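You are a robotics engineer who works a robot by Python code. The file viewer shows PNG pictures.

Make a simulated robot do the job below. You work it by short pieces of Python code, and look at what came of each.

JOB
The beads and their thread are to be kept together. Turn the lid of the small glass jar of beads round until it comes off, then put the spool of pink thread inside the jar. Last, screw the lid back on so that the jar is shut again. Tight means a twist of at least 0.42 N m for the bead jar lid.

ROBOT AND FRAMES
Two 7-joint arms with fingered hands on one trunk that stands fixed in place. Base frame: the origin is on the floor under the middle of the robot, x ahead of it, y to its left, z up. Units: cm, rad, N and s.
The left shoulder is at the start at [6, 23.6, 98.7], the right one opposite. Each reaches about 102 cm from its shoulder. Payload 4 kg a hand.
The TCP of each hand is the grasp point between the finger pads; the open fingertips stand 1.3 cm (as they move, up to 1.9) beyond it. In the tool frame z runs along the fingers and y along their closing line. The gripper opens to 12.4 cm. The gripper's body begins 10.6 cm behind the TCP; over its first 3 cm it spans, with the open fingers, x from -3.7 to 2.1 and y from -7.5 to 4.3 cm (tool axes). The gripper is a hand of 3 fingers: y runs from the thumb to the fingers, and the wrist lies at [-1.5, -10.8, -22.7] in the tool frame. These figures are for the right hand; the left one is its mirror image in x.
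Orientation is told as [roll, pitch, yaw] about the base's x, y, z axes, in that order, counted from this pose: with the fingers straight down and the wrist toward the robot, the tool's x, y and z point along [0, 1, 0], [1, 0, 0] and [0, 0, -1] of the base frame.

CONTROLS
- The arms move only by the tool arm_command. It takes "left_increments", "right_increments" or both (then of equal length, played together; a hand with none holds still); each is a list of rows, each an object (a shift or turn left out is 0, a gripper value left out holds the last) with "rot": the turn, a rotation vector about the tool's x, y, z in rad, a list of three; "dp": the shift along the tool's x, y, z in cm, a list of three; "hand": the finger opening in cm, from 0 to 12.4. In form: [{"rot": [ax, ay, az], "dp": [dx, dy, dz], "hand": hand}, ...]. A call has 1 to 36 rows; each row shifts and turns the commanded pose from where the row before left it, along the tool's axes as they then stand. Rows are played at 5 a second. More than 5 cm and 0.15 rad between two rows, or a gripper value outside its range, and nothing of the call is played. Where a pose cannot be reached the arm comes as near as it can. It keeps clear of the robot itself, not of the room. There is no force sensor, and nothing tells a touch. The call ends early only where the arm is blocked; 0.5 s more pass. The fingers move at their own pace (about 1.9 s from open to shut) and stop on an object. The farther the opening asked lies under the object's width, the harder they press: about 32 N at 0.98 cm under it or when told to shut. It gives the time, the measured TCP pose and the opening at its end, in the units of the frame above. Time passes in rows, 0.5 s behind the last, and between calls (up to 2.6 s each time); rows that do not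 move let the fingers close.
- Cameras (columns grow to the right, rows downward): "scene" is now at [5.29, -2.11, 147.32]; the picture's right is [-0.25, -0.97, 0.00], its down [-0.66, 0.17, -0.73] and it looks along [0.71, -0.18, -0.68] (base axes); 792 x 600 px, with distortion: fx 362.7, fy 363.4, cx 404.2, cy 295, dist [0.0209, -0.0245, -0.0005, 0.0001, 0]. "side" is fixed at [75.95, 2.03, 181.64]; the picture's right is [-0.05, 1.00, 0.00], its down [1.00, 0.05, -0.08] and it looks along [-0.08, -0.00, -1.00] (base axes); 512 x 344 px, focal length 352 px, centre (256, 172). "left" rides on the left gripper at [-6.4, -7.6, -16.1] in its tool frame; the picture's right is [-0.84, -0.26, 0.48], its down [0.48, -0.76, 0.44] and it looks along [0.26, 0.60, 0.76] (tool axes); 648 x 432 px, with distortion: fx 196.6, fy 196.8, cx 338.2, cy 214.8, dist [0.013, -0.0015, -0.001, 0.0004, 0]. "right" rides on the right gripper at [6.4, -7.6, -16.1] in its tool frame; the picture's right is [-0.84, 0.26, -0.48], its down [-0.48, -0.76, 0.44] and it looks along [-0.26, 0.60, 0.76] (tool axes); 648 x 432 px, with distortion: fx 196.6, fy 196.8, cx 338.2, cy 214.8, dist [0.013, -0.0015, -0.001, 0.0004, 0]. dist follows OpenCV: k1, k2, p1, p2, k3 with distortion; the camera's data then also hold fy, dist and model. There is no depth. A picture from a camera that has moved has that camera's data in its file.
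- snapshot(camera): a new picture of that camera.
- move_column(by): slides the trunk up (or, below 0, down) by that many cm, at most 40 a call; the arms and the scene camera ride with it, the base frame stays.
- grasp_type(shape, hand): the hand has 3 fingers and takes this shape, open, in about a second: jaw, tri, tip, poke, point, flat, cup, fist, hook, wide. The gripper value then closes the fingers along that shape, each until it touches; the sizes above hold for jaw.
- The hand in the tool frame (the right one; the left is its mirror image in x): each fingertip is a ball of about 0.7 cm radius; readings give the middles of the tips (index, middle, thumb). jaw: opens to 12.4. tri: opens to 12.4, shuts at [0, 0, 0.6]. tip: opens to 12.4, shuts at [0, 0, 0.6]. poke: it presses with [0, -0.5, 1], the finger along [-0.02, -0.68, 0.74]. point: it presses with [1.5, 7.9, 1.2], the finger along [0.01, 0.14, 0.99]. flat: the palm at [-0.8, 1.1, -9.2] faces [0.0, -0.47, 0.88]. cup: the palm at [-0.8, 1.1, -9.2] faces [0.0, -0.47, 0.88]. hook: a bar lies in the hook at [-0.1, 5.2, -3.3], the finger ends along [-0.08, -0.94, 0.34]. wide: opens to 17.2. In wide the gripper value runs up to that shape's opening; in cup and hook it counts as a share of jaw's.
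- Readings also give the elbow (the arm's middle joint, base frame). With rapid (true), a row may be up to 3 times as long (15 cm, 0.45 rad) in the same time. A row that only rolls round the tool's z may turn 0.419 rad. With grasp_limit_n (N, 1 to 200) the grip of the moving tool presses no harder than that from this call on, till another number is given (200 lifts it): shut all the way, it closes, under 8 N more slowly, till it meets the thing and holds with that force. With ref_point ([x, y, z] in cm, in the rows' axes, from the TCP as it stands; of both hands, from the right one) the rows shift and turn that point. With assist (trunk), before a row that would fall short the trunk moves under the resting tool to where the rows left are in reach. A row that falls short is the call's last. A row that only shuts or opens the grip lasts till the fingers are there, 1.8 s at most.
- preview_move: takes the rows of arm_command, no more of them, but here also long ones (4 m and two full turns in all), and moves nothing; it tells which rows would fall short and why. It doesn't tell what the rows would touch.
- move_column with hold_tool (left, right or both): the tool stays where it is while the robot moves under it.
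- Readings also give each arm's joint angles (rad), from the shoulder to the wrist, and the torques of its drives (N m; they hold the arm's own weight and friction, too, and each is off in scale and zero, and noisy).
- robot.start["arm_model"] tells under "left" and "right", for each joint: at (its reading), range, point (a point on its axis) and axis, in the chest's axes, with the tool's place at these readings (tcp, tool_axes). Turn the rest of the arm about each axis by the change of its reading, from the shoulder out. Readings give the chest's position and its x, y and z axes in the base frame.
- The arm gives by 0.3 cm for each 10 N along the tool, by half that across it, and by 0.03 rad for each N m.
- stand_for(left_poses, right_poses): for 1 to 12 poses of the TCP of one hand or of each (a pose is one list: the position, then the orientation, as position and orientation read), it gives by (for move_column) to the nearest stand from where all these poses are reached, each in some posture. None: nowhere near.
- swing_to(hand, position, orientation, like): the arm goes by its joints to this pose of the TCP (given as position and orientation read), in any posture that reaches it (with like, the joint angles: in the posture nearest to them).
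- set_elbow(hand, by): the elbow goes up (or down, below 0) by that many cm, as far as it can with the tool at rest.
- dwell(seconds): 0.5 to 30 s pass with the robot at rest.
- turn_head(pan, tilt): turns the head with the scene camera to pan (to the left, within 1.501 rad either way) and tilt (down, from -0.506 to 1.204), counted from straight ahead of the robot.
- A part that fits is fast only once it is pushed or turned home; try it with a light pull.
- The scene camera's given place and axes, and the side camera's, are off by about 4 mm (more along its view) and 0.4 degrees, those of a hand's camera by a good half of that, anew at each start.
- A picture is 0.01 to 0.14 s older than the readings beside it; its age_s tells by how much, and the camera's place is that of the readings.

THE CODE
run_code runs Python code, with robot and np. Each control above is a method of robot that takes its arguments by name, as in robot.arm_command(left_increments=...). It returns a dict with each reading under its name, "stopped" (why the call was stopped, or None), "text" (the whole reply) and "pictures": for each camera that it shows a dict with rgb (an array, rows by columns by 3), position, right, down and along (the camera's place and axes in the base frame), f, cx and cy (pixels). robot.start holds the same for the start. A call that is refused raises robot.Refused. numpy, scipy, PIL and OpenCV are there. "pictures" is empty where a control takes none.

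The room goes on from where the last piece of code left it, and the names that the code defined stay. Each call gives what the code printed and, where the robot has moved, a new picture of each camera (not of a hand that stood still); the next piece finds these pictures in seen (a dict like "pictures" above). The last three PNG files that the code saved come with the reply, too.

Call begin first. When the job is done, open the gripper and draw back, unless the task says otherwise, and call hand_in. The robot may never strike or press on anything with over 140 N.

Request:
begin()

```text
The code runs in /workdir/runs/start0.
t: 0.0
left_position: [56.16, 21.38, 112.63]
left_orientation: [0.0, 0.002, -0.001]
left_gripper_width: 12.33
left_shape: jaw
left_fingertips: [[-0.78, 6.93, 0.56], [0.91, 6.89, 0.46], [0.01, -6.87, 0.24]]
left_joint angles: [-0.229, 0.014, 0.098, 1.808, -0.642, 0.859, 0.52]
left_joint torques: [-3.57, -9.5, 3.49, -8.77, -0.38, -0.6, -0.06]
left_elbow: [10.47, 35.88, 136.73]
right_position: [51.46, -22.39, 110.82]
right_orientation: [0.0, 0.001, -0.001]
right_gripper_width: 12.34
right_shape: jaw
right_fingertips: [[0.89, 6.9, 0.52], [-0.94, 6.94, 0.51], [0.0, -6.96, 0.21]]
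right_joint angles: [-0.12, -0.105, 0.188, 1.97, -0.635, 0.808, 0.532]
right_joint torques: [-4.15, -7.88, 3.05, -8.43, -0.33, -0.77, 0.03]
right_elbow: [5.47, -36.59, 137.0]
trunk travel left (down, up): [-35.0, 24.0]
chest position: [0.09, 0.0, 98.61]
chest axes: [[1.0, 0.0, -0.0011], [0.0, 1.0, 0.0], [0.0011, 0.0, 1.0]]
head pan, tilt: [-0.255, 0.747]
at 0 s; pictures: scene, right, left, side
```

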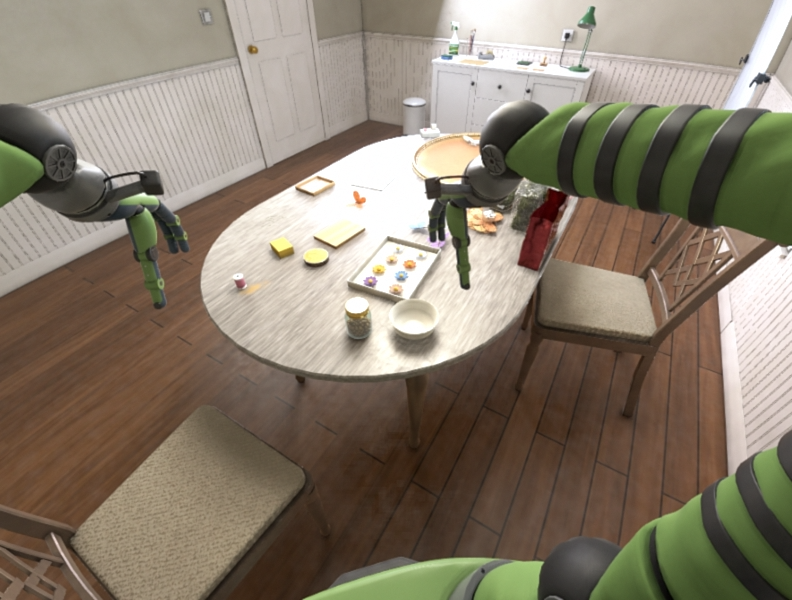

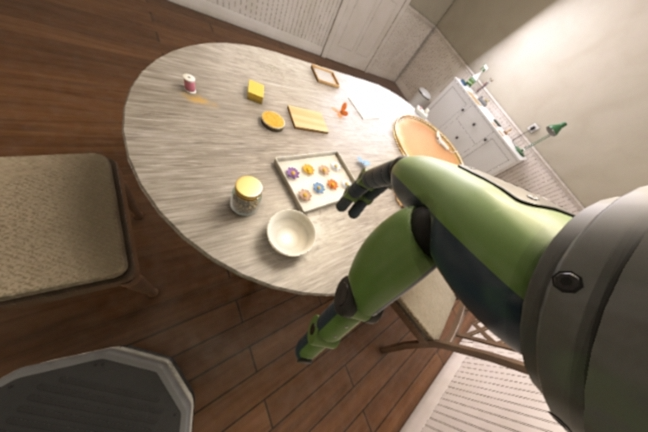

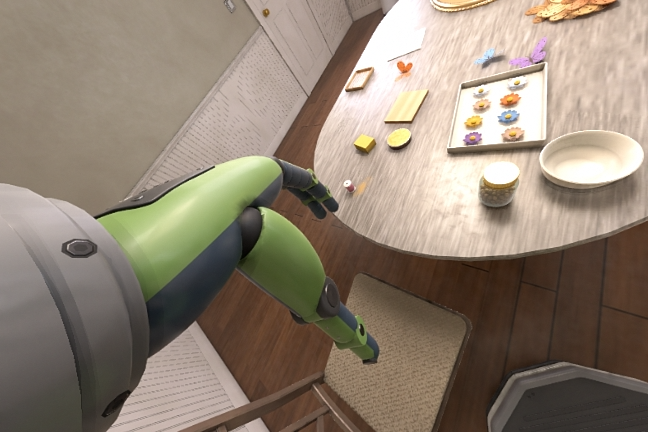

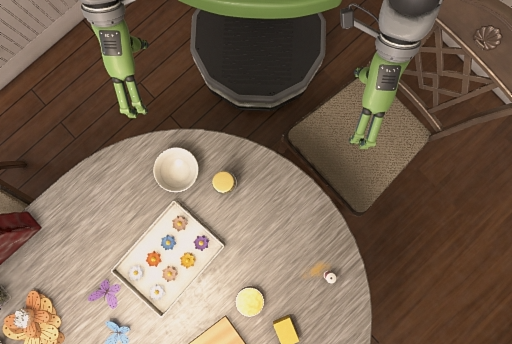

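```python
import cv2, json
from PIL import Image
print(robot.start.keys())
S=robot.start
P0=S['pictures']
for k,v in P0.items():
    print(k,{a:(b if a!='rgb' else b.shape) for a,b in v.items()})
print(json.dumps(S['arm_model']))
def crop(p,u,v,r=40,sc=8,name='c.png',rv=None):
    im=p['rgb'] if isinstance(p,dict) else p
    rv=rv or r
    u0,v0=max(0,int(u-r)),max(0,int(v-rv))
    c=im[v0:int(v+rv),u0:int(u+r)]
    c=cv2.resize(c,None,fx=sc,fy=sc,interpolation=cv2.INTER_CUBIC)
    if name: Image.fromarray(c).save(name)
    return c
a=crop(P0['scene'],358,318,40,6,None);b=crop(P0['scene'],240,282,40,6,None)
c=crop(P0['left'],498,186,40,6,None);d=crop(P0['left'],349,186,40,6,None)
e=crop(P0['right'],246,195,40,6,None);f=crop(P0['right'],190,85,40,6,None)
Image.fromarray(np.vstack([np.hstack([a,c,e]),np.hstack([b,d,f])])).save('c.png')
```

```text
dict_keys(['stopped', 'text', 't', 'left_position', 'left_orientation', 'left_gripper_width', 'left_shape', 'left_fingertips', 'left_joint angles', 'left_joint torques', 'left_elbow', 'right_position', 'right_orientation', 'right_gripper_width', 'right_shape', 'right_fingertips', 'right_joint angles', 'right_joint torques', 'right_elbow', 'trunk travel left (down, up)', 'chest position', 'chest axes', 'head pan, tilt', 'pictures', 'arm_model'])
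scene {'position': array([  5.29,  -2.11, 147.32]), 'right': array([-2.518e-01, -9.678e-01,  2.000e-04]), 'down': array([-0.6583,  0.1711, -0.733 ]), 'along': array([ 0.7094, -0.1848, -0.6802]), 'f': 362.7, 'cx': 404.2, 'cy': 295.0, 'fy': 363.4, 'dist': array([ 0.0209, -0.0245, -0.0005,  0.0001,  0.    ]), 'model': 'radial', 'age_s': 0.027, 'rgb': (600, 792, 3)}
right {'position': array([ 43.96, -15.97, 126.89]), 'right': array([ 0.2581, -0.8369,  0.4826]), 'down': array([-0.7602, -0.4842, -0.433 ]), 'along': array([ 0.5962, -0.2552, -0.7613]), 'f': 196.6, 'cx': 338.2, 'cy': 214.8, 'fy': 196.8, 'dist': array([ 0.013 , -0.0015, -0.001 ,  0.0004,  0.    ]), 'model': 'radial', 'age_s': 0.048, 'rgb': (432, 648, 3)}
left {'position': array([ 48.54,  14.89, 128.76]), 'right': array([-0.258 , -0.8372, -0.4822]), 'down': array([-0.7603,  0.4839, -0.4333]), 'along': array([ 0.5962,  0.2548, -0.7614]), 'f': 196.6, 'cx': 338.2, 'cy': 214.8, 'fy': 196.8, 'dist': array([ 0.013 , -0.0015, -0.001 ,  0.0004,  0.    ]), 'model': 'radial', 'age_s': 0.017, 'rgb': (432, 648, 3)}
side {'position': array([ 75.95,   2.03, 181.64]), 'right': array([-0.046 ,  0.9989,  0.    ]), 'down': array([ 0.9958,  0.0459, -0.0796]), 'along': array([-0.0796, -0.0037, -0.9968]), 'f': 352.5, 'cx': 256.0, 'cy': 172.0, 'age_s': 0.032, 'rgb': (344, 512, 3)}
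{"left": {"at": [-0.22899, 0.01414, 0.09704, 1.80746, -0.64158, 0.85888, 0.52081], "range": [[-2.25147, 2.25147], [-1.46608, 2.05949], [-2.56563, 2.56563], [0.03491, 2.56563], [-2.86234, 2.86234], [-2.00713, 2.00713], [-3.00197, 3.00197]], "point": [[5.91, 17.66, -16.13], [5.89, 23.56, 0.03], [6.04, 27.62, 11.25], [10.11, 35.88, 37.81], [21.94, 32.41, 39.99], [45.12, 22.89, 36.82], [49.34, 22.89, 31.24]], "axis": [[-0.001, 0.3429, 0.9394], [0.2274, 0.9148, -0.3337], [-0.0127, -0.3399, -0.9404], [0.3207, 0.8894, -0.3258], [-0.9177, 0.3769, 0.1255], [0.3972, 0.8674, 0.2998], [-0.6026, 0.0002, 0.798]], "slides": [false, false, false, false, false, false, false], "tcp": [55.9, 21.38, 14.16], "tool_axes": [[0.0001, 1.0, -0.0001], [1.0, -0.0001, 0.001], [0.001, -0.0001, -1.0]]}, "right": {"at": [-0.12025, -0.10542, 0.18832, 1.97117, -0.63443, 0.80774, 0.53285], "range": [[-2.25147, 2.25147], [-1.46608, 2.05949], [-2.56563, 2.56563], [0.03491, 2.56563], [-2.86234, 2.86234], [-2.00713, 2.00713], [-3.00197, 3.00197]], "point": [[5.91, -17.66, -16.13], [5.89, -23.56, 0.04], [4.63, -27.76, 11.13], [5.41, -36.6, 37.79], [17.34, -33.13, 39.37], [40.4, -23.86, 34.92], [44.62, -23.86, 29.33]], "axis": [[0.001, 0.3429, -0.9394], [-0.1204, 0.9326, 0.3403], [-0.1055, -0.3528, 0.9297], [-0.3032, 0.9018, 0.3078], [0.9133, 0.3672, -0.1763], [-0.4054, 0.8613, -0.3063], [0.6028, 0.0, -0.7979]], "slides": [false, false, false, false, false, false, false], "tcp": [51.19, -22.35, 12.26], "tool_axes": [[0.0, 1.0, 0.0], [1.0, 0.0, 0.0012], [0.0012, 0.0, -1.0]]}}
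at 0 s; pictures: c.png
```

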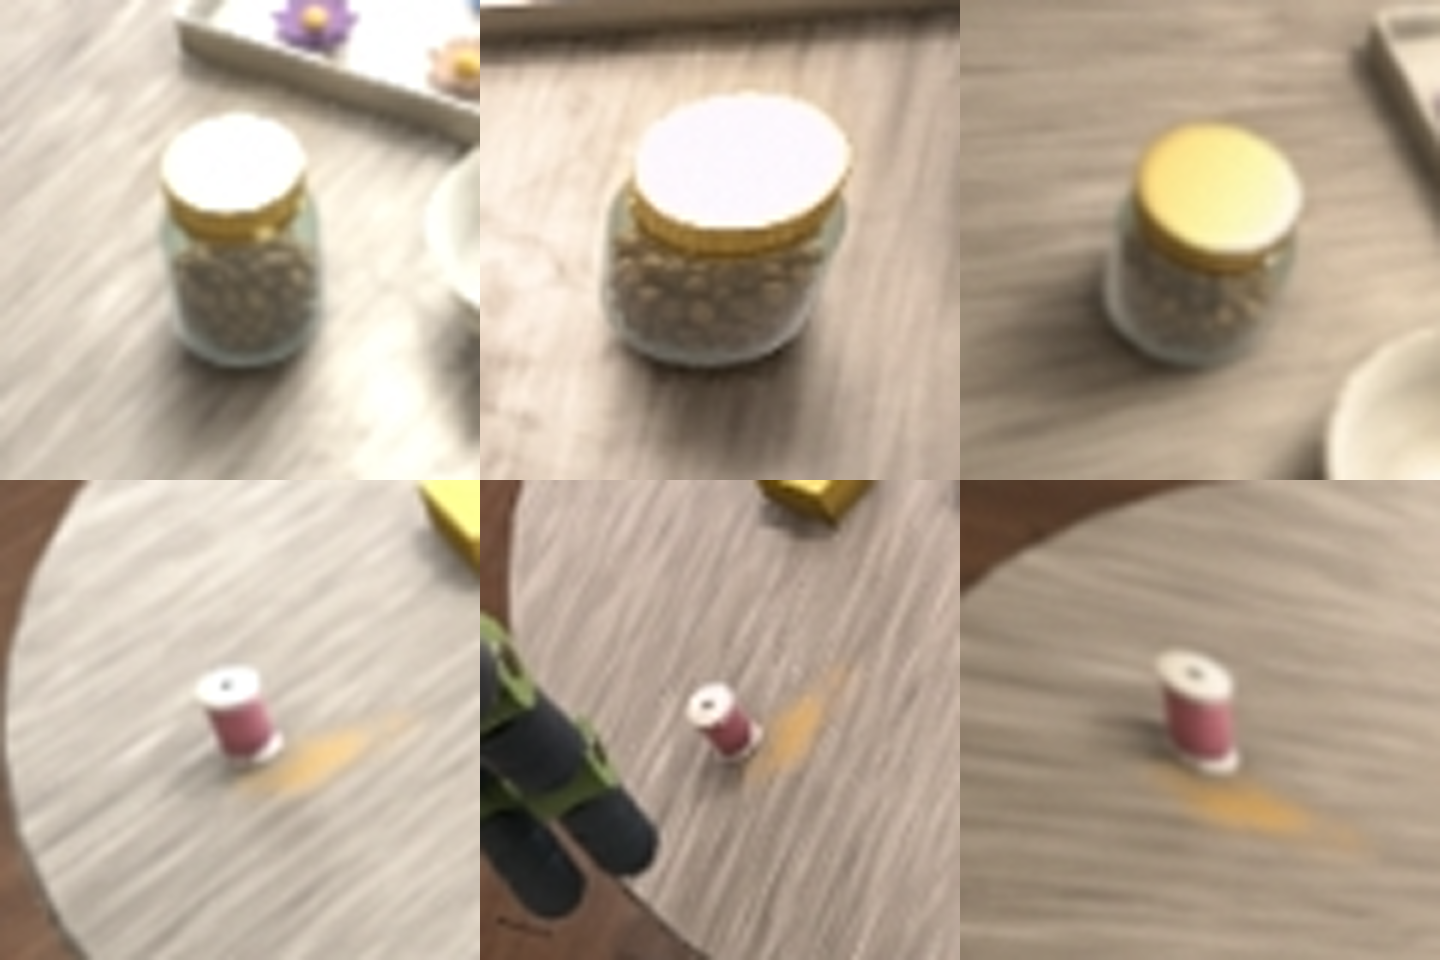

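```python
from scipy.spatial.transform import Rotation as Rot
def Kmat(p): return np.array([[p['f'],0,p['cx']],[0,p.get('fy',p['f']),p['cy']],[0,0,1.]])
def Rc(p): return np.array([p['right'],p['down'],p['along']]).T
def ray(p,u,v):
    d=np.array(p.get('dist',np.zeros(5)),float)
    n=cv2.undistortPoints(np.array([[[u,v]]],float),Kmat(p),d)[0,0]
    r=Rc(p)@np.array([n[0],n[1],1]); return np.array(p['position'],float), r/np.linalg.norm(r)
def proj(p,X):
    X=np.atleast_2d(X).astype(float)
    c=(X-p['position'])@Rc(p)
    uv,_=cv2.projectPoints(c,np.zeros(3),np.zeros(3),Kmat(p),np.array(p.get('dist',np.zeros(5)),float))
    return uv[:,0]
def tri(obs):
    A=np.zeros((3,3));b=np.zeros(3);rs=[]
    for p,u,v in obs:
        o,d=ray(p,u,v);M=np.eye(3)-np.outer(d,d);A+=M;b+=M@o;rs.append((o,M))
    X=np.linalg.solve(A,b)
    return X,[round(float(np.linalg.norm(M@(X-o))),2) for o,M in rs]
def onz(p,u,v,z):
    o,d=ray(p,u,v);return o+d*(z-o[2])/d[2]
def cu(u,v,x,y,r=40,sc=6): return (int(u-r)+(x+.5)/sc-.5,int(v-r)+(y+.5)/sc-.5)
lid=[(P0['scene'],*cu(358,318,233,164)),(P0['left'],*cu(498,186,743-480,161)),(P0['right'],*cu(246,195,1220-960,188)),(P0['side'],223,182)]
print(tri(lid))
sp=[(P0['scene'],*cu(240,282,227,686-480)),(P0['left'],*cu(349,186,708-480,705-480)),(P0['right'],*cu(190,85,1194-960,673-480)),(P0['side'],331.5,277.5)]
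print(tri(sp))
st=[(P0['scene'],*cu(240,282,322,757-480)),(P0['left'],*cu(349,186,798-480,730-480)),(P0['right'],*cu(190,85,1255-960,811-480)),(P0['side'],319,269)]
print(tri(st))
a=crop(P0['side'],200,180,60,6,None);b=crop(P0['side'],320,275,60,6,None)
Image.fromarray(np.hstack([a,b])).save('c.png')
```

```text
(array([71.24563407, -7.14808119, 84.18059701]), [0.51, 0.35, 0.29, 0.21])
(array([96.90594893, 24.51447734, 79.53396549]), [0.54, 0.4, 0.24, 0.11])
(array([95.56113858, 21.23637234, 75.22344159]), [0.47, 0.37, 0.24, 0.41])
at 0 s; pictures: c.png
```

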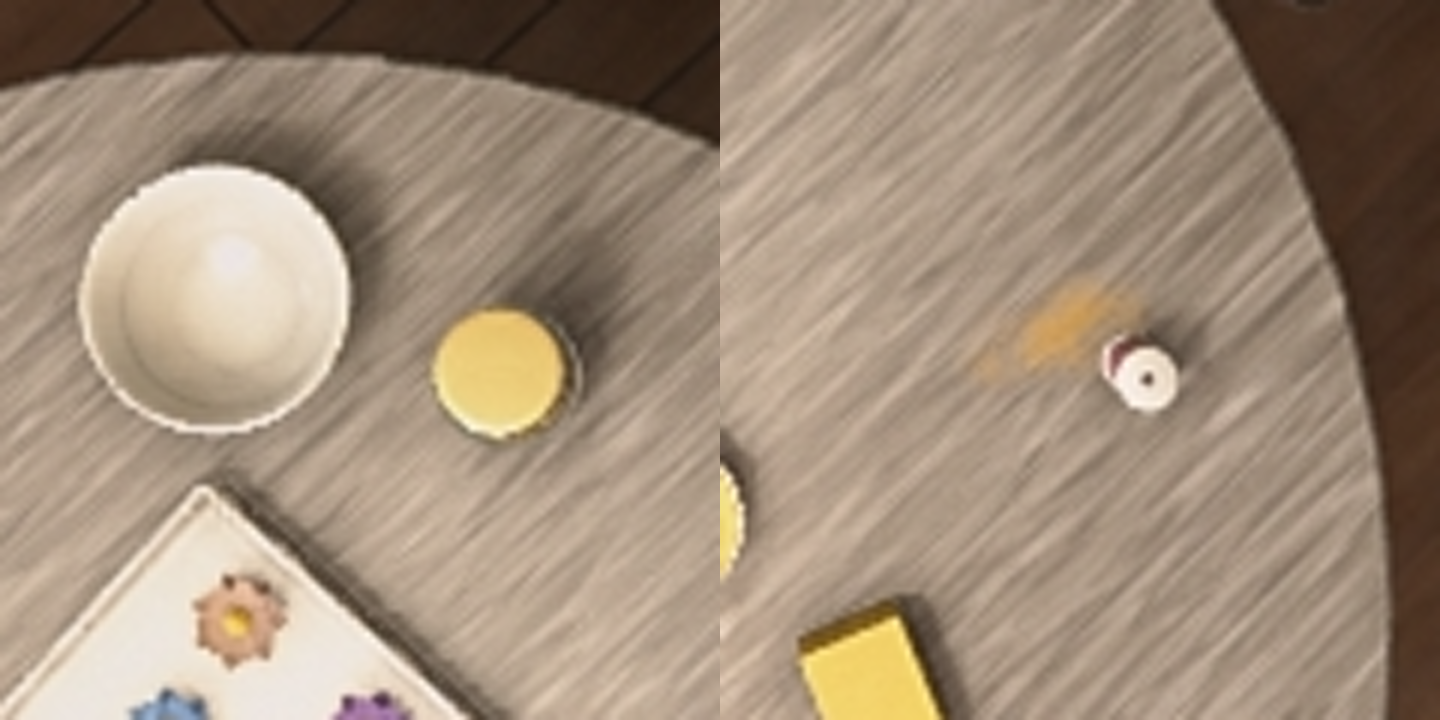

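```python
R0=np.array([[0,1,0],[1,0,0],[0,0,-1.]]).T
def o2R(o): return Rot.from_euler('xyz',o).as_matrix()@R0
def R2o(R): return Rot.from_matrix(R@R0.T).as_euler('xyz')
def Rz(a): return Rot.from_rotvec([0,0,a]).as_matrix()
def Ry(a): return Rot.from_rotvec([0,a,0]).as_matrix()
def Rx(a): return Rot.from_rotvec([a,0,0]).as_matrix()
D=np.radians
st=dict(S)
def upd(r):
    for k,v in r.items():
        if k!='pictures': st[k]=v
    if r.get('stopped'): print('STOPPED',r['stopped'])
    return r
def pose(h): return np.array(st[h+'_position'],float),o2R(st[h+'_orientation'])
def show(h):
    print(h,'t',st['t'],st[h+'_position'],st[h+'_orientation'],'w',st[h+'_gripper_width'],'q',st[h+'_joint angles'],'tau',st[h+'_joint torques'],'elb',st[h+'_elbow'])
AM=S['arm_model']
def fk(h,q,chest=None):
    m=AM[h];R=np.eye(3);t=np.zeros(3);pts=[];axs=[]
    for i in range(7):
        a=np.array(m['axis'][i]);a=a/np.linalg.norm(a);p=np.array(m['point'][i])
        pts.append(R@p+t);axs.append(R@a)
        Ri=Rot.from_rotvec(a*(q[i]-m['at'][i])).as_matrix()
        t=R@(p-Ri@p)+t;R=R@Ri
    c=np.array(st['chest position'] if chest is None else chest)
    return R@np.array(m['tcp'])+t+c,R@np.array(m['tool_axes']).T,np.array(pts)+c,np.array(axs)
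def ik(h,p,R,q0,chest=None,n=150):
    q=np.array(q0,float);rg=np.array(AM[h]['range'])
    for _ in range(n):
        pp,RR,pts,axs=fk(h,q,chest)
        e=np.r_[(p-pp)/30,Rot.from_matrix(R@RR.T).as_rotvec()]
        if np.linalg.norm(e)<1e-4:break
        J=np.vstack([np.cross(axs,pp-pts).T/30,axs.T])
        dq=J.T@np.linalg.solve(J@J.T+0.003*np.eye(6),e)
        dq*=min(1,0.2/np.abs(dq).max())
        q=np.clip(q+dq,rg[:,0]+.03,rg[:,1]-.03)
    return q,np.linalg.norm(e)
def rows_between(p0,Ra,p1,Rb,step=3.0,rstep=0.1,nmin=1,hand=None):
    rv=Rot.from_matrix(Ra.T@Rb).as_rotvec()
    n=int(max(nmin,np.ceil(np.linalg.norm(p1-p0)/step),np.ceil(np.linalg.norm(rv)/rstep)))
    rows=[]
    for i in range(n):
        Ri=Ra@Rot.from_rotvec(rv*i/n).as_matrix()
        r={'dp':(Ri.T@(p1-p0)/n).tolist(),'rot':(rv/n).tolist()}
        if hand is not None:r['hand']=hand
        rows.append(r)
    return rows
def sideR(az,tilt):
    z=np.array([np.cos(az)*np.cos(tilt),np.sin(az)*np.cos(tilt),-np.sin(tilt)])
    y=np.array([-np.sin(az),np.cos(az),0]);return np.array([np.cross(y,z),y,z]).T
for nm,u,v in [('bowl',176,170),('trayc1',174,201.5),('trayc2',224,247),('trayc3',111,270)]:
    print(nm,onz(P0['side'],u,v,79 if nm=='bowl' else 77))
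J=np.array([71.2,-7.15,84.2])
for az in [-45,-60,-75,-90]:
    R=sideR(D(az),D(15));q,e=ik('left',np.array([71.2,-7.1,79]),R,st['left_joint angles'])
    print(az,q.round(2),round(e,4),fk('left',q)[2][[3,5]].round(1).tolist(),R2o(R).round(2))
for sgn in (1,-1):
    q=st['right_joint angles']
    for a in range(0,200,20):
        q,e=ik('right',J,Rz(D(a*sgn))@R0,q);print(a*sgn,q.round(2),round(e,4),fk('right',q)[2][3].round(0))
```

```text
bowl [ 68.24333787 -21.7318283   79.        ]
trayc1 [ 77.45549339 -22.18640155  77.        ]
trayc2 [90.03447571 -6.70407042 77.        ]
trayc3 [ 98.14963543 -39.23675236  77.        ]
-45 [ 0.5   1.56  1.    2.   -2.83  1.39  2.97] 0.498 [[42.5, 38.1, 91.5], [46.3, 1.7, 84.2]] [-1.31  0.    0.79]
-60 [-0.62  1.14 -0.46  1.93 -0.02 -1.11  1.51] 0.0001 [[37.5, 8.8, 118.3], [50.7, 6.8, 83.4]] [-1.31  0.    0.52]
-75 [ 0.12  1.08  0.3   1.85 -0.49 -0.83  0.98] 0.0 [[42.6, 32.1, 112.1], [55.0, 11.6, 83.4]] [-1.31  0.    0.26]
-90 [ 0.66  1.47  1.03  1.68 -0.37 -0.15  0.09] 0.0 [[39.5, 44.6, 92.9], [60.4, 15.2, 83.4]] [-1.31  0.    0.  ]
0 [-0.24  0.72  0.08  1.69 -1.32  0.52  1.29] 0.0 [ 34. -26. 127.]
20 [-0.04  0.72  0.28  1.67 -1.17  0.4   0.76] 0.0 [ 35. -31. 125.]
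40 [ 0.24  0.81  0.62  1.6  -0.97  0.49  0.12] 0.0 [ 37. -37. 120.]
60 [ 0.4   0.97  0.89  1.48 -0.84  0.71 -0.41] 0.0001 [ 39. -40. 114.]
80 [ 0.42  1.11  1.04  1.32 -0.77  0.98 -0.83] 0.0 [ 41. -40. 110.]
100 [ 0.36  1.22  1.11  1.12 -0.73  1.28 -1.19] 0.0 [ 43. -37. 107.]
120 [ 0.25  1.3   1.13  0.89 -0.73  1.57 -1.52] 0.0 [ 44. -32. 105.]
140 [ 0.1   1.38  1.11  0.62 -0.79  1.86 -1.87] 0.0 [ 45. -26. 104.]
160 [-0.17  1.43  0.39  0.24 -0.31  1.98 -2.41] 0.1529 [ 45. -17. 103.]
180 [-0.25  1.37  0.02  0.35 -0.16  1.98 -2.8 ] 0.3 [ 44. -16. 106.]
0 [-0.24  0.72  0.08  1.69 -1.32  0.52  1.29] 0.0 [ 34. -26. 127.]
-20 [-0.35  0.76  0.    1.64 -1.28  0.73  1.61] 0.0 [ 34. -23. 127.]
-40 [-0.42  0.83 -0.03  1.54 -1.17  0.95  1.82] 0.0 [ 35. -20. 126.]
-60 [-0.46  0.92 -0.06  1.39 -1.02  1.18  2.  ] 0.0 [ 36. -17. 124.]
-80 [-0.47  1.02 -0.09  1.2  -0.87  1.4   2.16] 0.0 [ 38. -15. 121.]
-100 [-0.46  1.12 -0.12  0.98 -0.72  1.63  2.33] 0.0 [ 40. -13. 117.]
-120 [-0.43  1.24 -0.14  0.73 -0.57  1.85  2.53] 0.0001 [ 42. -12. 113.]
-140 [-0.43  1.41 -0.5   0.39 -0.11  1.98  2.68] 0.1183 [ 43. -10. 107.]
-160 [-0.39  1.43 -0.62  0.32  0.19  1.98  2.97] 0.3115 [ 44. -12. 105.]
-180 [-0.41  1.49 -1.22  0.32  0.92  1.98  2.97] 0.4956 [ 44. -12. 105.]
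at 0 s; pictures: none, as the robot has not moved
```

```python
for z in (85,95,100):
    print(z,[onz(P0['side'],u,v,z).round(0).tolist() for u,v in [(440,5),(470,60),(505,110),(488,37)]])
RL=sideR(D(-70),D(18))
pL=np.array([71.2,-7.1,79])-RL[:,2]*14+np.array([0,0,4])
p,R=pose('left');rowsL=rows_between(p,R,pL,RL,3,0.1)
print(pL,len(rowsL))
r=robot.preview_move(left_increments=rowsL);print(r)
q=st['left_joint angles']
for s in np.linspace(0,1,8):
    q,e=ik('left',p+(pL-p)*s,R@Rot.from_rotvec(Rot.from_matrix(R.T@RL).as_rotvec()*s).as_matrix(),q);print(q.round(2),fk('left',q)[2][[3,5]].round(0).tolist())
```

```text
85 [[18.0, 52.0, 85.0], [34.0, 61.0, 85.0], [48.0, 70.0, 85.0], [27.0, 66.0, 85.0]]
95 [[24.0, 47.0, 95.0], [38.0, 54.0, 95.0], [51.0, 63.0, 95.0], [32.0, 59.0, 95.0]]
100 [[27.0, 44.0, 100.0], [40.0, 51.0, 100.0], [52.0, 60.0, 100.0], [34.0, 56.0, 100.0]]
[66.6460732   5.41181106 87.32623792] 13
{'stopped': None, 'text': 'every row is in reach\nleft fingertips at the last pose, as now bent (base frame): [[73.3, 7.1, 88.1], [73.1, 7.6, 86.5], [60.2, 2.9, 87.4]]', 'every row is in reach': '', 'left fingertips at the last pose, as now bent (base frame)': [[73.3, 7.1, 88.1], [73.1, 7.6, 86.5], [60.2, 2.9, 87.4]], 'pictures': {}}
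[-0.23  0.02  0.1   1.8  -0.64  0.86  0.52] [[10.0, 36.0, 136.0], [45.0, 23.0, 135.0]]
[-0.19  0.04  0.07  1.89 -0.55  0.65  0.58] [[11.0, 36.0, 136.0], [46.0, 24.0, 131.0]]
[-0.15  0.07  0.04  1.98 -0.42  0.42  0.6 ] [[13.0, 36.0, 136.0], [47.0, 25.0, 126.0]]
[-0.04  0.13  0.09  2.06 -0.18  0.19  0.47] [[15.0, 36.0, 135.0], [47.0, 26.0, 120.0]]
[ 0.4   0.25  0.53  2.13  0.03 -0.04  0.31] [[19.0, 40.0, 133.0], [48.0, 26.0, 114.0]]
[ 0.62  0.45  0.76  2.17 -0.01 -0.26  0.34] [[24.0, 44.0, 128.0], [48.0, 25.0, 107.0]]
[ 0.7   0.68  0.84  2.18 -0.11 -0.47  0.38] [[29.0, 48.0, 121.0], [48.0, 24.0, 100.0]]
[ 0.74  0.93  0.87  2.15 -0.24 -0.63  0.41] [[33.0, 50.0, 112.0], [49.0, 22.0, 93.0]]
at 0 s; pictures: scene, side
```

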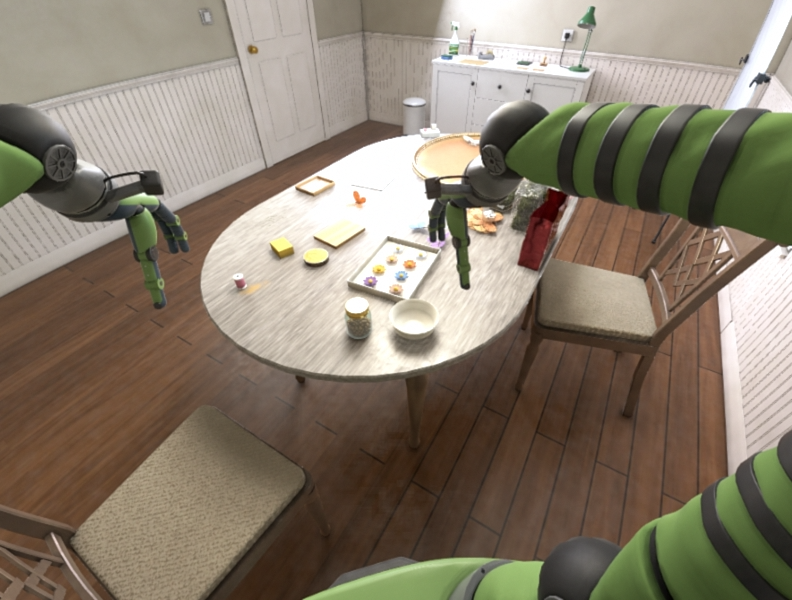

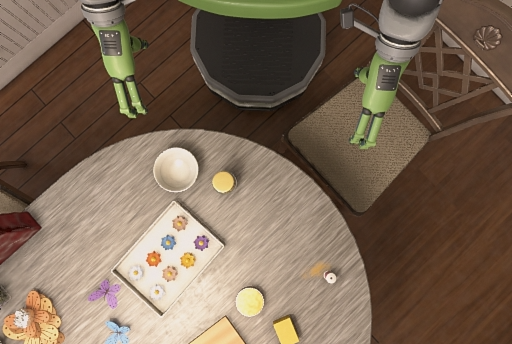

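```python
def move(h,p1,Rb=None,step=3.0,rstep=0.1,nmin=1,hand=None,**kw):
    p,R=pose(h)
    if Rb is None:Rb=R
    rows=rows_between(p,R,np.array(p1,float),Rb,step,rstep,nmin,hand)
    r=upd(robot.arm_command(**{h+'_increments':rows},**kw))
    p,R=pose(h);print(h,'err',(p-p1).round(2),Rot.from_matrix(R@Rb.T).as_rotvec().round(3))
    return r
r=upd(robot.arm_command(left_increments=rowsL[:9]));show('left');print(r['text'])
if st['left_elbow'][2]>118:
    r=move('left',pL,RL);show('left')
```

```text
left t 3.3 [63.18, 10.29, 95.11] [-0.87, -0.047, 0.249] w 12.36 q [0.611, 0.405, 0.759, 2.18, 0.031, -0.234, 0.305] tau [-5.2, -16.69, 6.42, -5.73, -0.24, -0.67, -0.07] elb [22.39, 43.52, 129.22]
t: 3.3
left_position: [63.18, 10.29, 95.11]
left_orientation: [-0.87, -0.047, 0.249]
left_gripper_width: 12.36
left_shape: jaw
left_fingertips: [[-0.78, 6.93, 0.56], [0.91, 6.89, 0.46], [0.01, -6.87, 0.24]]
left_joint angles: [0.611, 0.405, 0.759, 2.18, 0.031, -0.234, 0.305]
left_joint torques: [-5.2, -16.69, 6.42, -5.73, -0.24, -0.67, -0.07]
left_elbow: [22.39, 43.52, 129.22]
right_position: [51.47, -22.36, 110.85]
right_orientation: [0.0, 0.001, -0.001]
right_gripper_width: 12.34
right_shape: jaw
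right_fingertips: [[0.89, 6.9, 0.52], [-0.94, 6.94, 0.51], [0.0, -6.96, 0.21]]
right_joint angles: [-0.12, -0.105, 0.188, 1.97, -0.634, 0.81, 0.532]
right_joint torques: [-4.01, -7.73, 3.0, -8.48, -0.35, -0.83, 0.01]
right_elbow: [5.47, -36.59, 137.0]
left joints allow a turn about the tool's z of: [4.189, -0.349]
trunk travel left (down, up): [-35.0, 24.0]
chest position: [0.11, 0.01, 98.61]
chest axes: [[1.0, 0.0, -0.0014], [0.0, 1.0, -0.0001], [0.0014, 0.0001, 1.0]]
head pan, tilt: [-0.255, 0.747]
left err [ 0.09 -0.11  0.14] [-0.003 -0.003 -0.001]
left t 4.7 [66.74, 5.3, 87.47] [-1.261, -0.002, 0.348] w 12.36 q [0.761, 0.953, 0.902, 2.155, -0.215, -0.627, 0.367] tau [-6.44, -19.1, 9.41, -1.64, -0.8, -0.61, -0.08] elb [32.46, 50.5, 111.02]
at 5 s; pictures: scene, left, side
```

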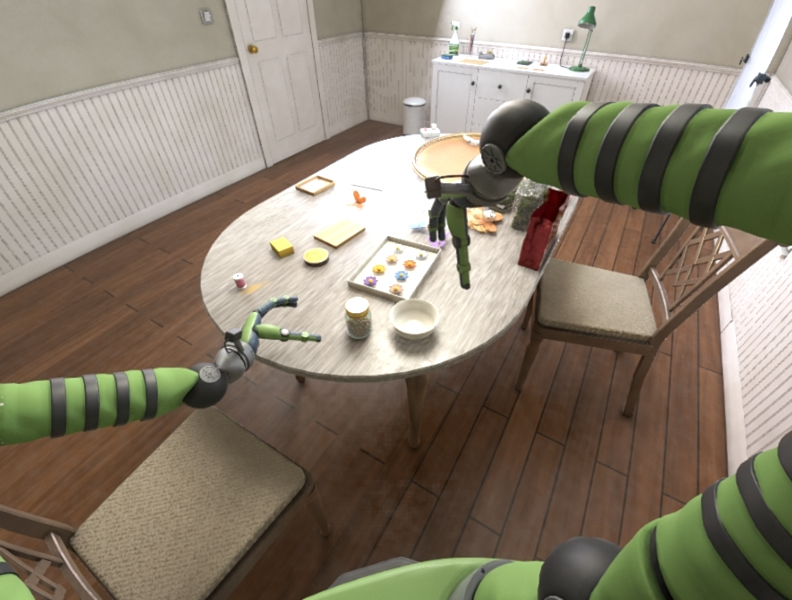

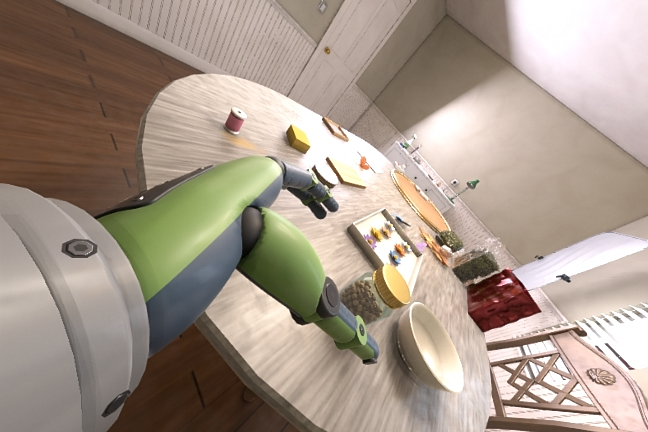

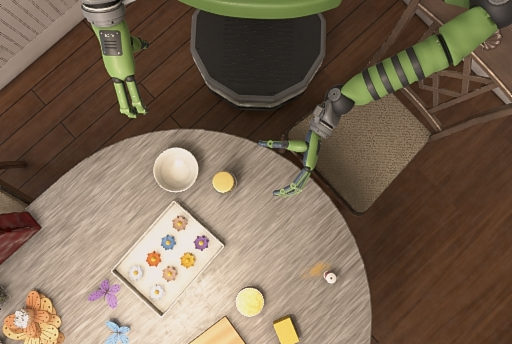

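```python
PL1=robot.snapshot(camera='left')['pictures']['left']
r=upd(robot.set_elbow(hand='left',by=7));show('left')
r=move('right',[70,-8,93],R0);show('right')
PR1=robot.snapshot(camera='right')['pictures']['right']
PL2=robot.snapshot(camera='left')['pictures']['left']
def view(p,X,half=7,n=600,up=(0,0,1),name=None):
    # virtual pinhole view looking at X
    o=np.array(p['position'],float);z=np.array(X,float)-o;d=np.linalg.norm(z);z/=d
    x=np.cross(z,up);x/=np.linalg.norm(x);y=np.cross(z,x)
    f=n/2*d/half
    uu,vv=np.meshgrid(np.arange(n),np.arange(n))
    pts=o+(z+((uu.ravel()-n/2)/f)[:,None]*x+((vv.ravel()-n/2)/f)[:,None]*y)*d
    c=(pts-o)@Rc(p);xn=c[:,0]/c[:,2];yn=c[:,1]/c[:,2];k=np.array(p.get('dist',np.zeros(5)));r2=xn*xn+yn*yn
    g=1+k[0]*r2+k[1]*r2**2+k[4]*r2**3
    xd=xn*g+2*k[2]*xn*yn+k[3]*(r2+2*xn*xn);yd=yn*g+k[2]*(r2+2*yn*yn)+2*k[3]*xn*yn
    im=cv2.remap(p['rgb'],(xd*p['f']+p['cx']).reshape(n,n).astype('f4'),(yd*p.get('fy',p['f'])+p['cy']).reshape(n,n).astype('f4'),cv2.INTER_CUBIC)
    V={'rgb':im,'position':o,'right':x,'down':y,'along':z,'f':f,'cx':n/2,'cy':n/2}
    if name:Image.fromarray(im).save(name)
    return V
def circ(c,r,n=60):
    a=np.linspace(0,2*np.pi,n);return np.array(c)+np.c_[r*np.cos(a),r*np.sin(a),0*a]
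def draw(V,curves,col=(0,255,255)):
    im=V['rgb'].copy()
    for c in curves:
        for u,v in proj(V,c): cv2.circle(im,(int(round(u)),int(round(v))),1,col,-1)
    return im
def sv(ims,name='c.png'): Image.fromarray(np.hstack([i['rgb'] if isinstance(i,dict) else i for i in ims])).save(name)
V1=view(PL2,[71.2,-7.1,80],7,700);V2=view(PR1,[71.2,-7.1,82],7,700)
cs=[circ(J,3.0),circ([J[0],J[1],75.2],3.4)]
sv([draw(V1,cs),draw(V2,cs)])
```

```text
left t 5.9 [66.74, 5.3, 87.42] [-1.261, 0.0, 0.348] w 12.36 q [0.536, 0.792, 0.609, 2.154, -0.408, -0.707, 0.757] tau [-7.07, -20.08, 7.5, -2.9, -0.5, -0.94, -0.11] elb [33.38, 45.21, 118.13]
right err [-0.22  0.16  0.17] [ 0.     0.001 -0.001]
right t 9.2 [69.78, -7.84, 93.17] [0.0, 0.001, -0.001] w 12.35 q [-0.255, 0.569, 0.126, 1.676, -1.089, 0.625, 1.058] tau [-7.95, -21.33, 4.12, -7.42, -0.42, -0.48, -0.03] elb [29.48, -27.77, 130.43]
at 9 s; pictures: scene, right, side, c.png
```

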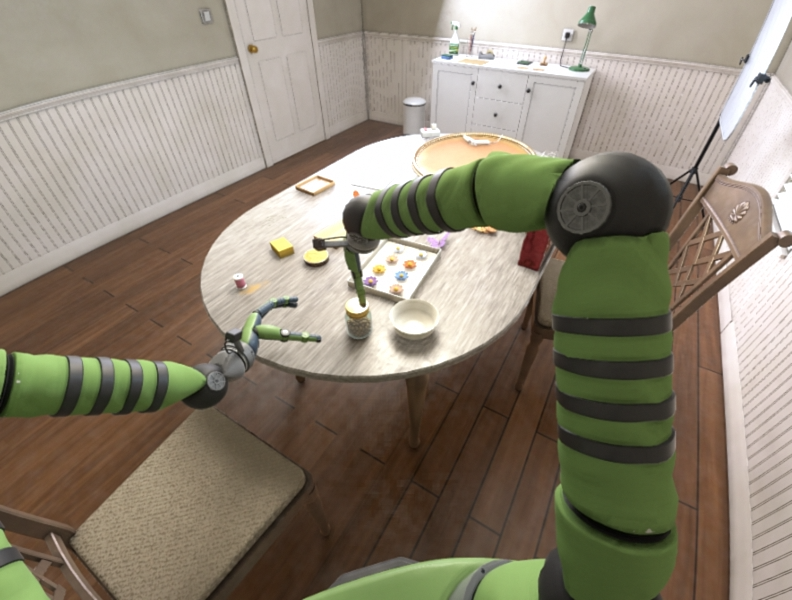

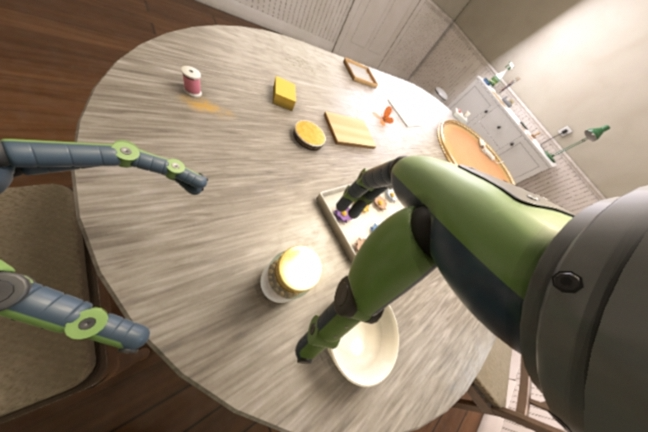

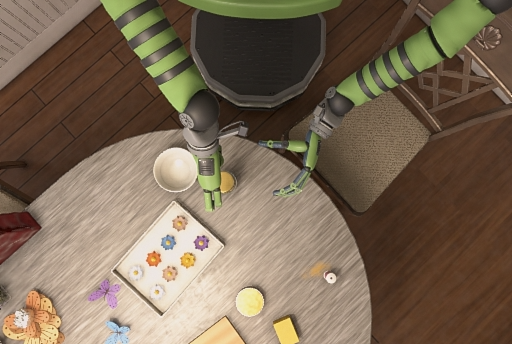

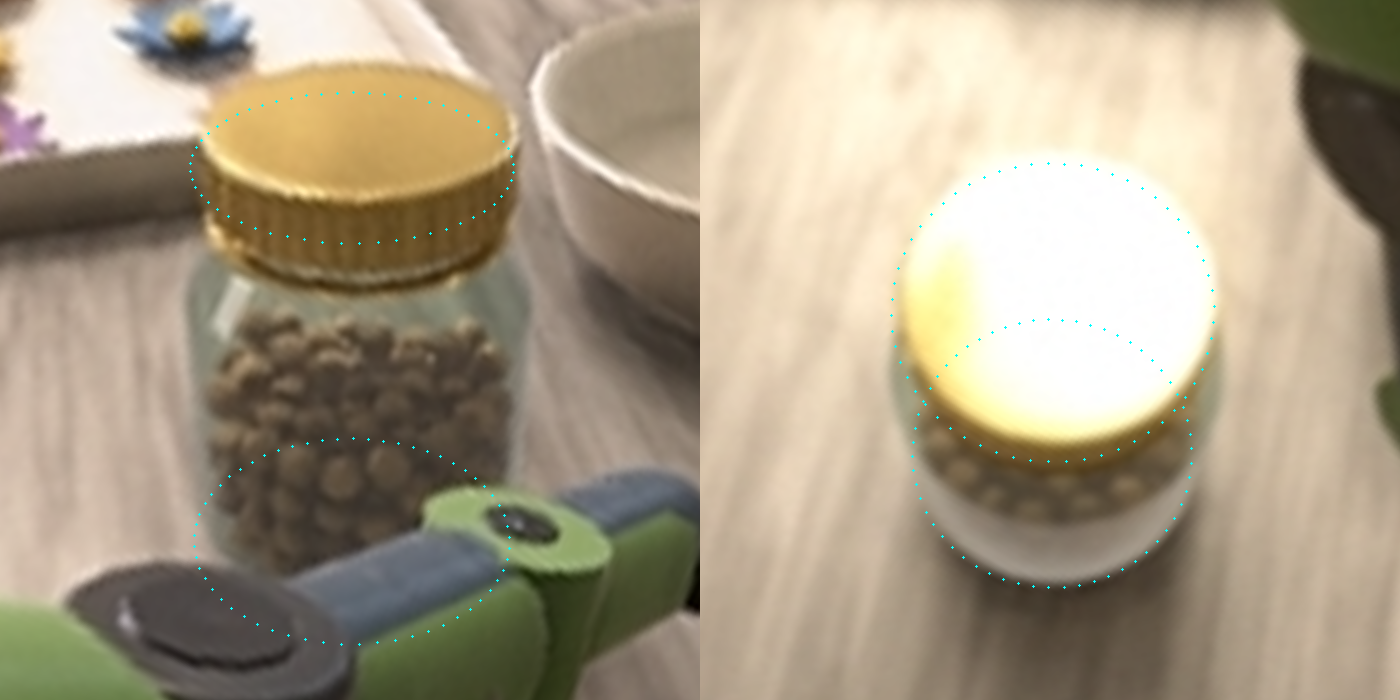

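```python
X,e=tri([(V1,360,131),(V2,360,295)]);print(X,e)
views=[]
for a in (-80,0,80):
    r=move('right',[X[0],X[1],90],Rz(D(a))@R0,rstep=0.12);show('right')
    p=robot.snapshot(camera='right')['pictures']['right'];views.append((p,pose('right')))
Vs=[view(p,X,5,500) for p,_ in views]
sv([draw(V,[circ(X,2.95)]) for V in Vs])
```

```text
[71.09228261 -7.25426706 84.81812856] [0.01, 0.01]
right err [ 0.05 -0.11 -0.16] [-0.     0.002  0.   ]
right t 12.3 [71.14, -7.36, 89.84] [-0.002, 0.0, -1.396] w 12.35 q [-0.527, 0.946, -0.141, 1.175, -0.82, 1.463, 2.08] tau [-9.81, -25.48, 0.78, -7.86, -0.72, 0.22, 0.09] elb [36.12, -14.64, 123.34]
right err [-0.12  0.03  0.01] [-0.004 -0.001  0.007]
right t 15.3 [70.97, -7.22, 90.01] [-0.004, -0.001, 0.007] w 12.35 q [-0.265, 0.632, 0.094, 1.66, -1.143, 0.581, 1.11] tau [-8.39, -22.0, 4.13, -7.71, -0.4, -0.59, -0.03] elb [31.42, -26.74, 129.12]
right err [ 0.01 -0.09  0.13] [ 0.006 -0.004 -0.   ]
right t 18.4 [71.1, -7.34, 90.13] [-0.003, -0.007, 1.396] w 12.35 q [0.375, 1.007, 1.012, 1.29, -0.648, 1.026, -0.857] tau [-10.55, -26.09, 9.05, -4.0, 0.34, -0.5, 0.08] elb [39.55, -39.3, 113.75]
at 18 s; pictures: scene, right, side, c.png
```

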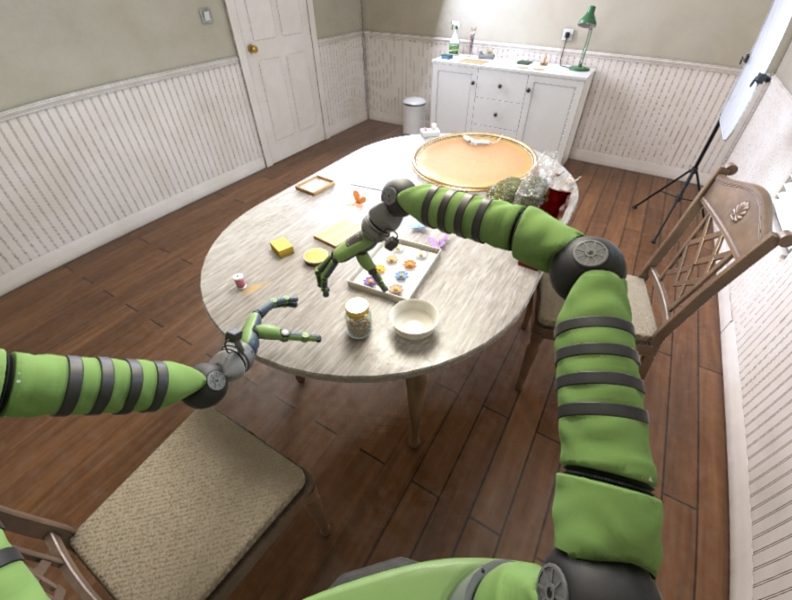

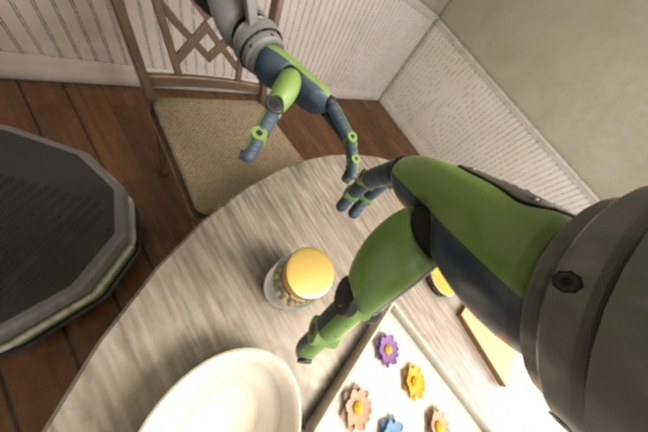

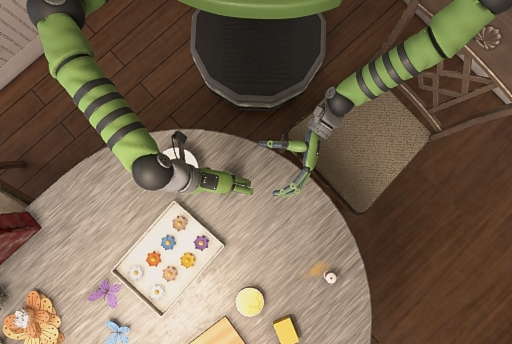

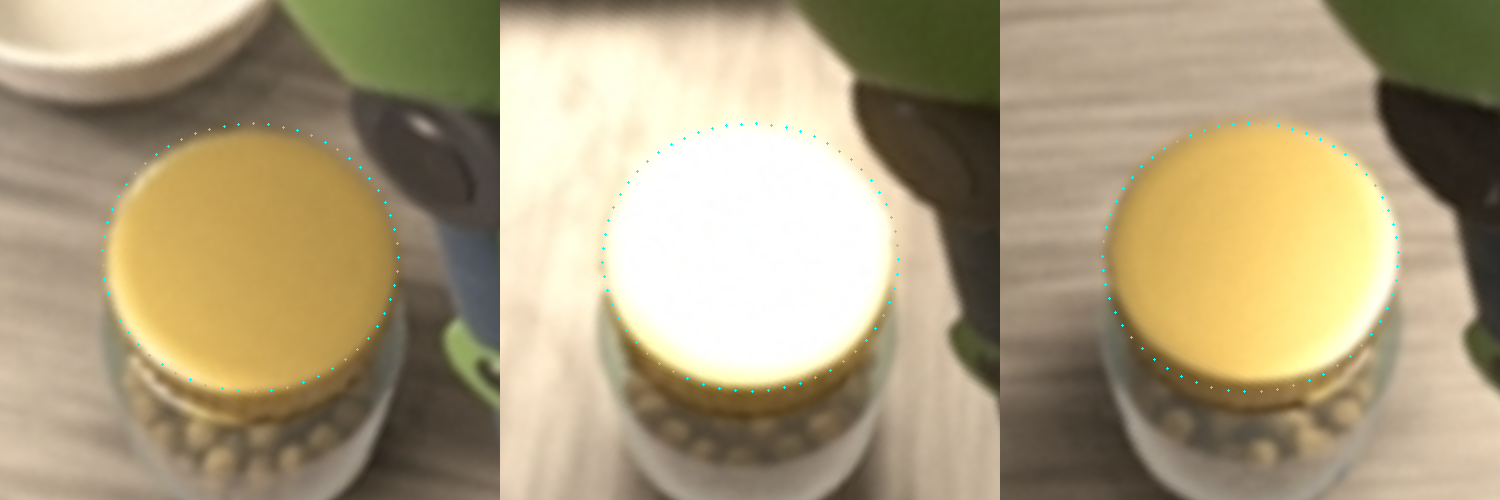

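```python
J=np.array([71.12,-7.25,84.82])
r=move('right',[J[0],J[1],93],Rz(D(-20))@R0,rstep=0.12,hand=7.0);print(st['right_fingertips'],st['right_gripper_width'])
G=np.array([J[0],J[1],79.2])
r=move('left',G-RL[:,2]*9,RL,step=2);show('left')
r=move('left',G-RL[:,2]*0.4,RL,step=1.5);show('left')
r=upd(robot.arm_command(left_increments=[{'hand':8.5}]));print(st['left_fingertips'],st['left_gripper_width'])
pl=robot.snapshot(camera='left')['pictures']['left'];pr=robot.snapshot(camera='right')['pictures']['right'];ps=robot.snapshot(camera='scene')['pictures']['scene']
sv([view(pl,G+[0,0,1],8,500),view(pr,G,8,500),view(ps,G,10,500)])
```

```text
right err [ 0.22  0.04 -0.07] [ 0.002  0.002 -0.009]
[[0.79, 4.18, 0.56], [-0.94, 4.18, 0.56], [0.06, -4.33, 0.59]] 6.98
left err [0.05 0.13 0.1 ] [ 0.003 -0.004 -0.003]
left t 23.3 [68.24, 0.92, 82.08] [-1.255, -0.005, 0.346] w 12.36 q [0.431, 0.958, 0.546, 2.07, -0.367, -0.789, 0.67] tau [-7.73, -20.46, 7.79, -2.64, -0.62, -0.9, -0.17] elb [38.18, 42.37, 113.43]
left err [ 0.01 -0.03  0.11] [ 0.003 -0.    -0.005]
left t 25.1 [71.0, -6.92, 79.43] [-1.254, -0.001, 0.344] w 12.36 q [0.267, 1.108, 0.522, 1.911, -0.253, -0.82, 0.604] tau [-8.54, -21.69, 8.27, -2.69, -0.65, -0.83, -0.18] elb [42.33, 36.28, 109.51]
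[[-0.79, 4.73, 0.52], [0.88, 4.82, 0.5], [0.05, -5.1, 0.48]] 8.68
at 27 s; pictures: scene, right, left, side, c.png
```

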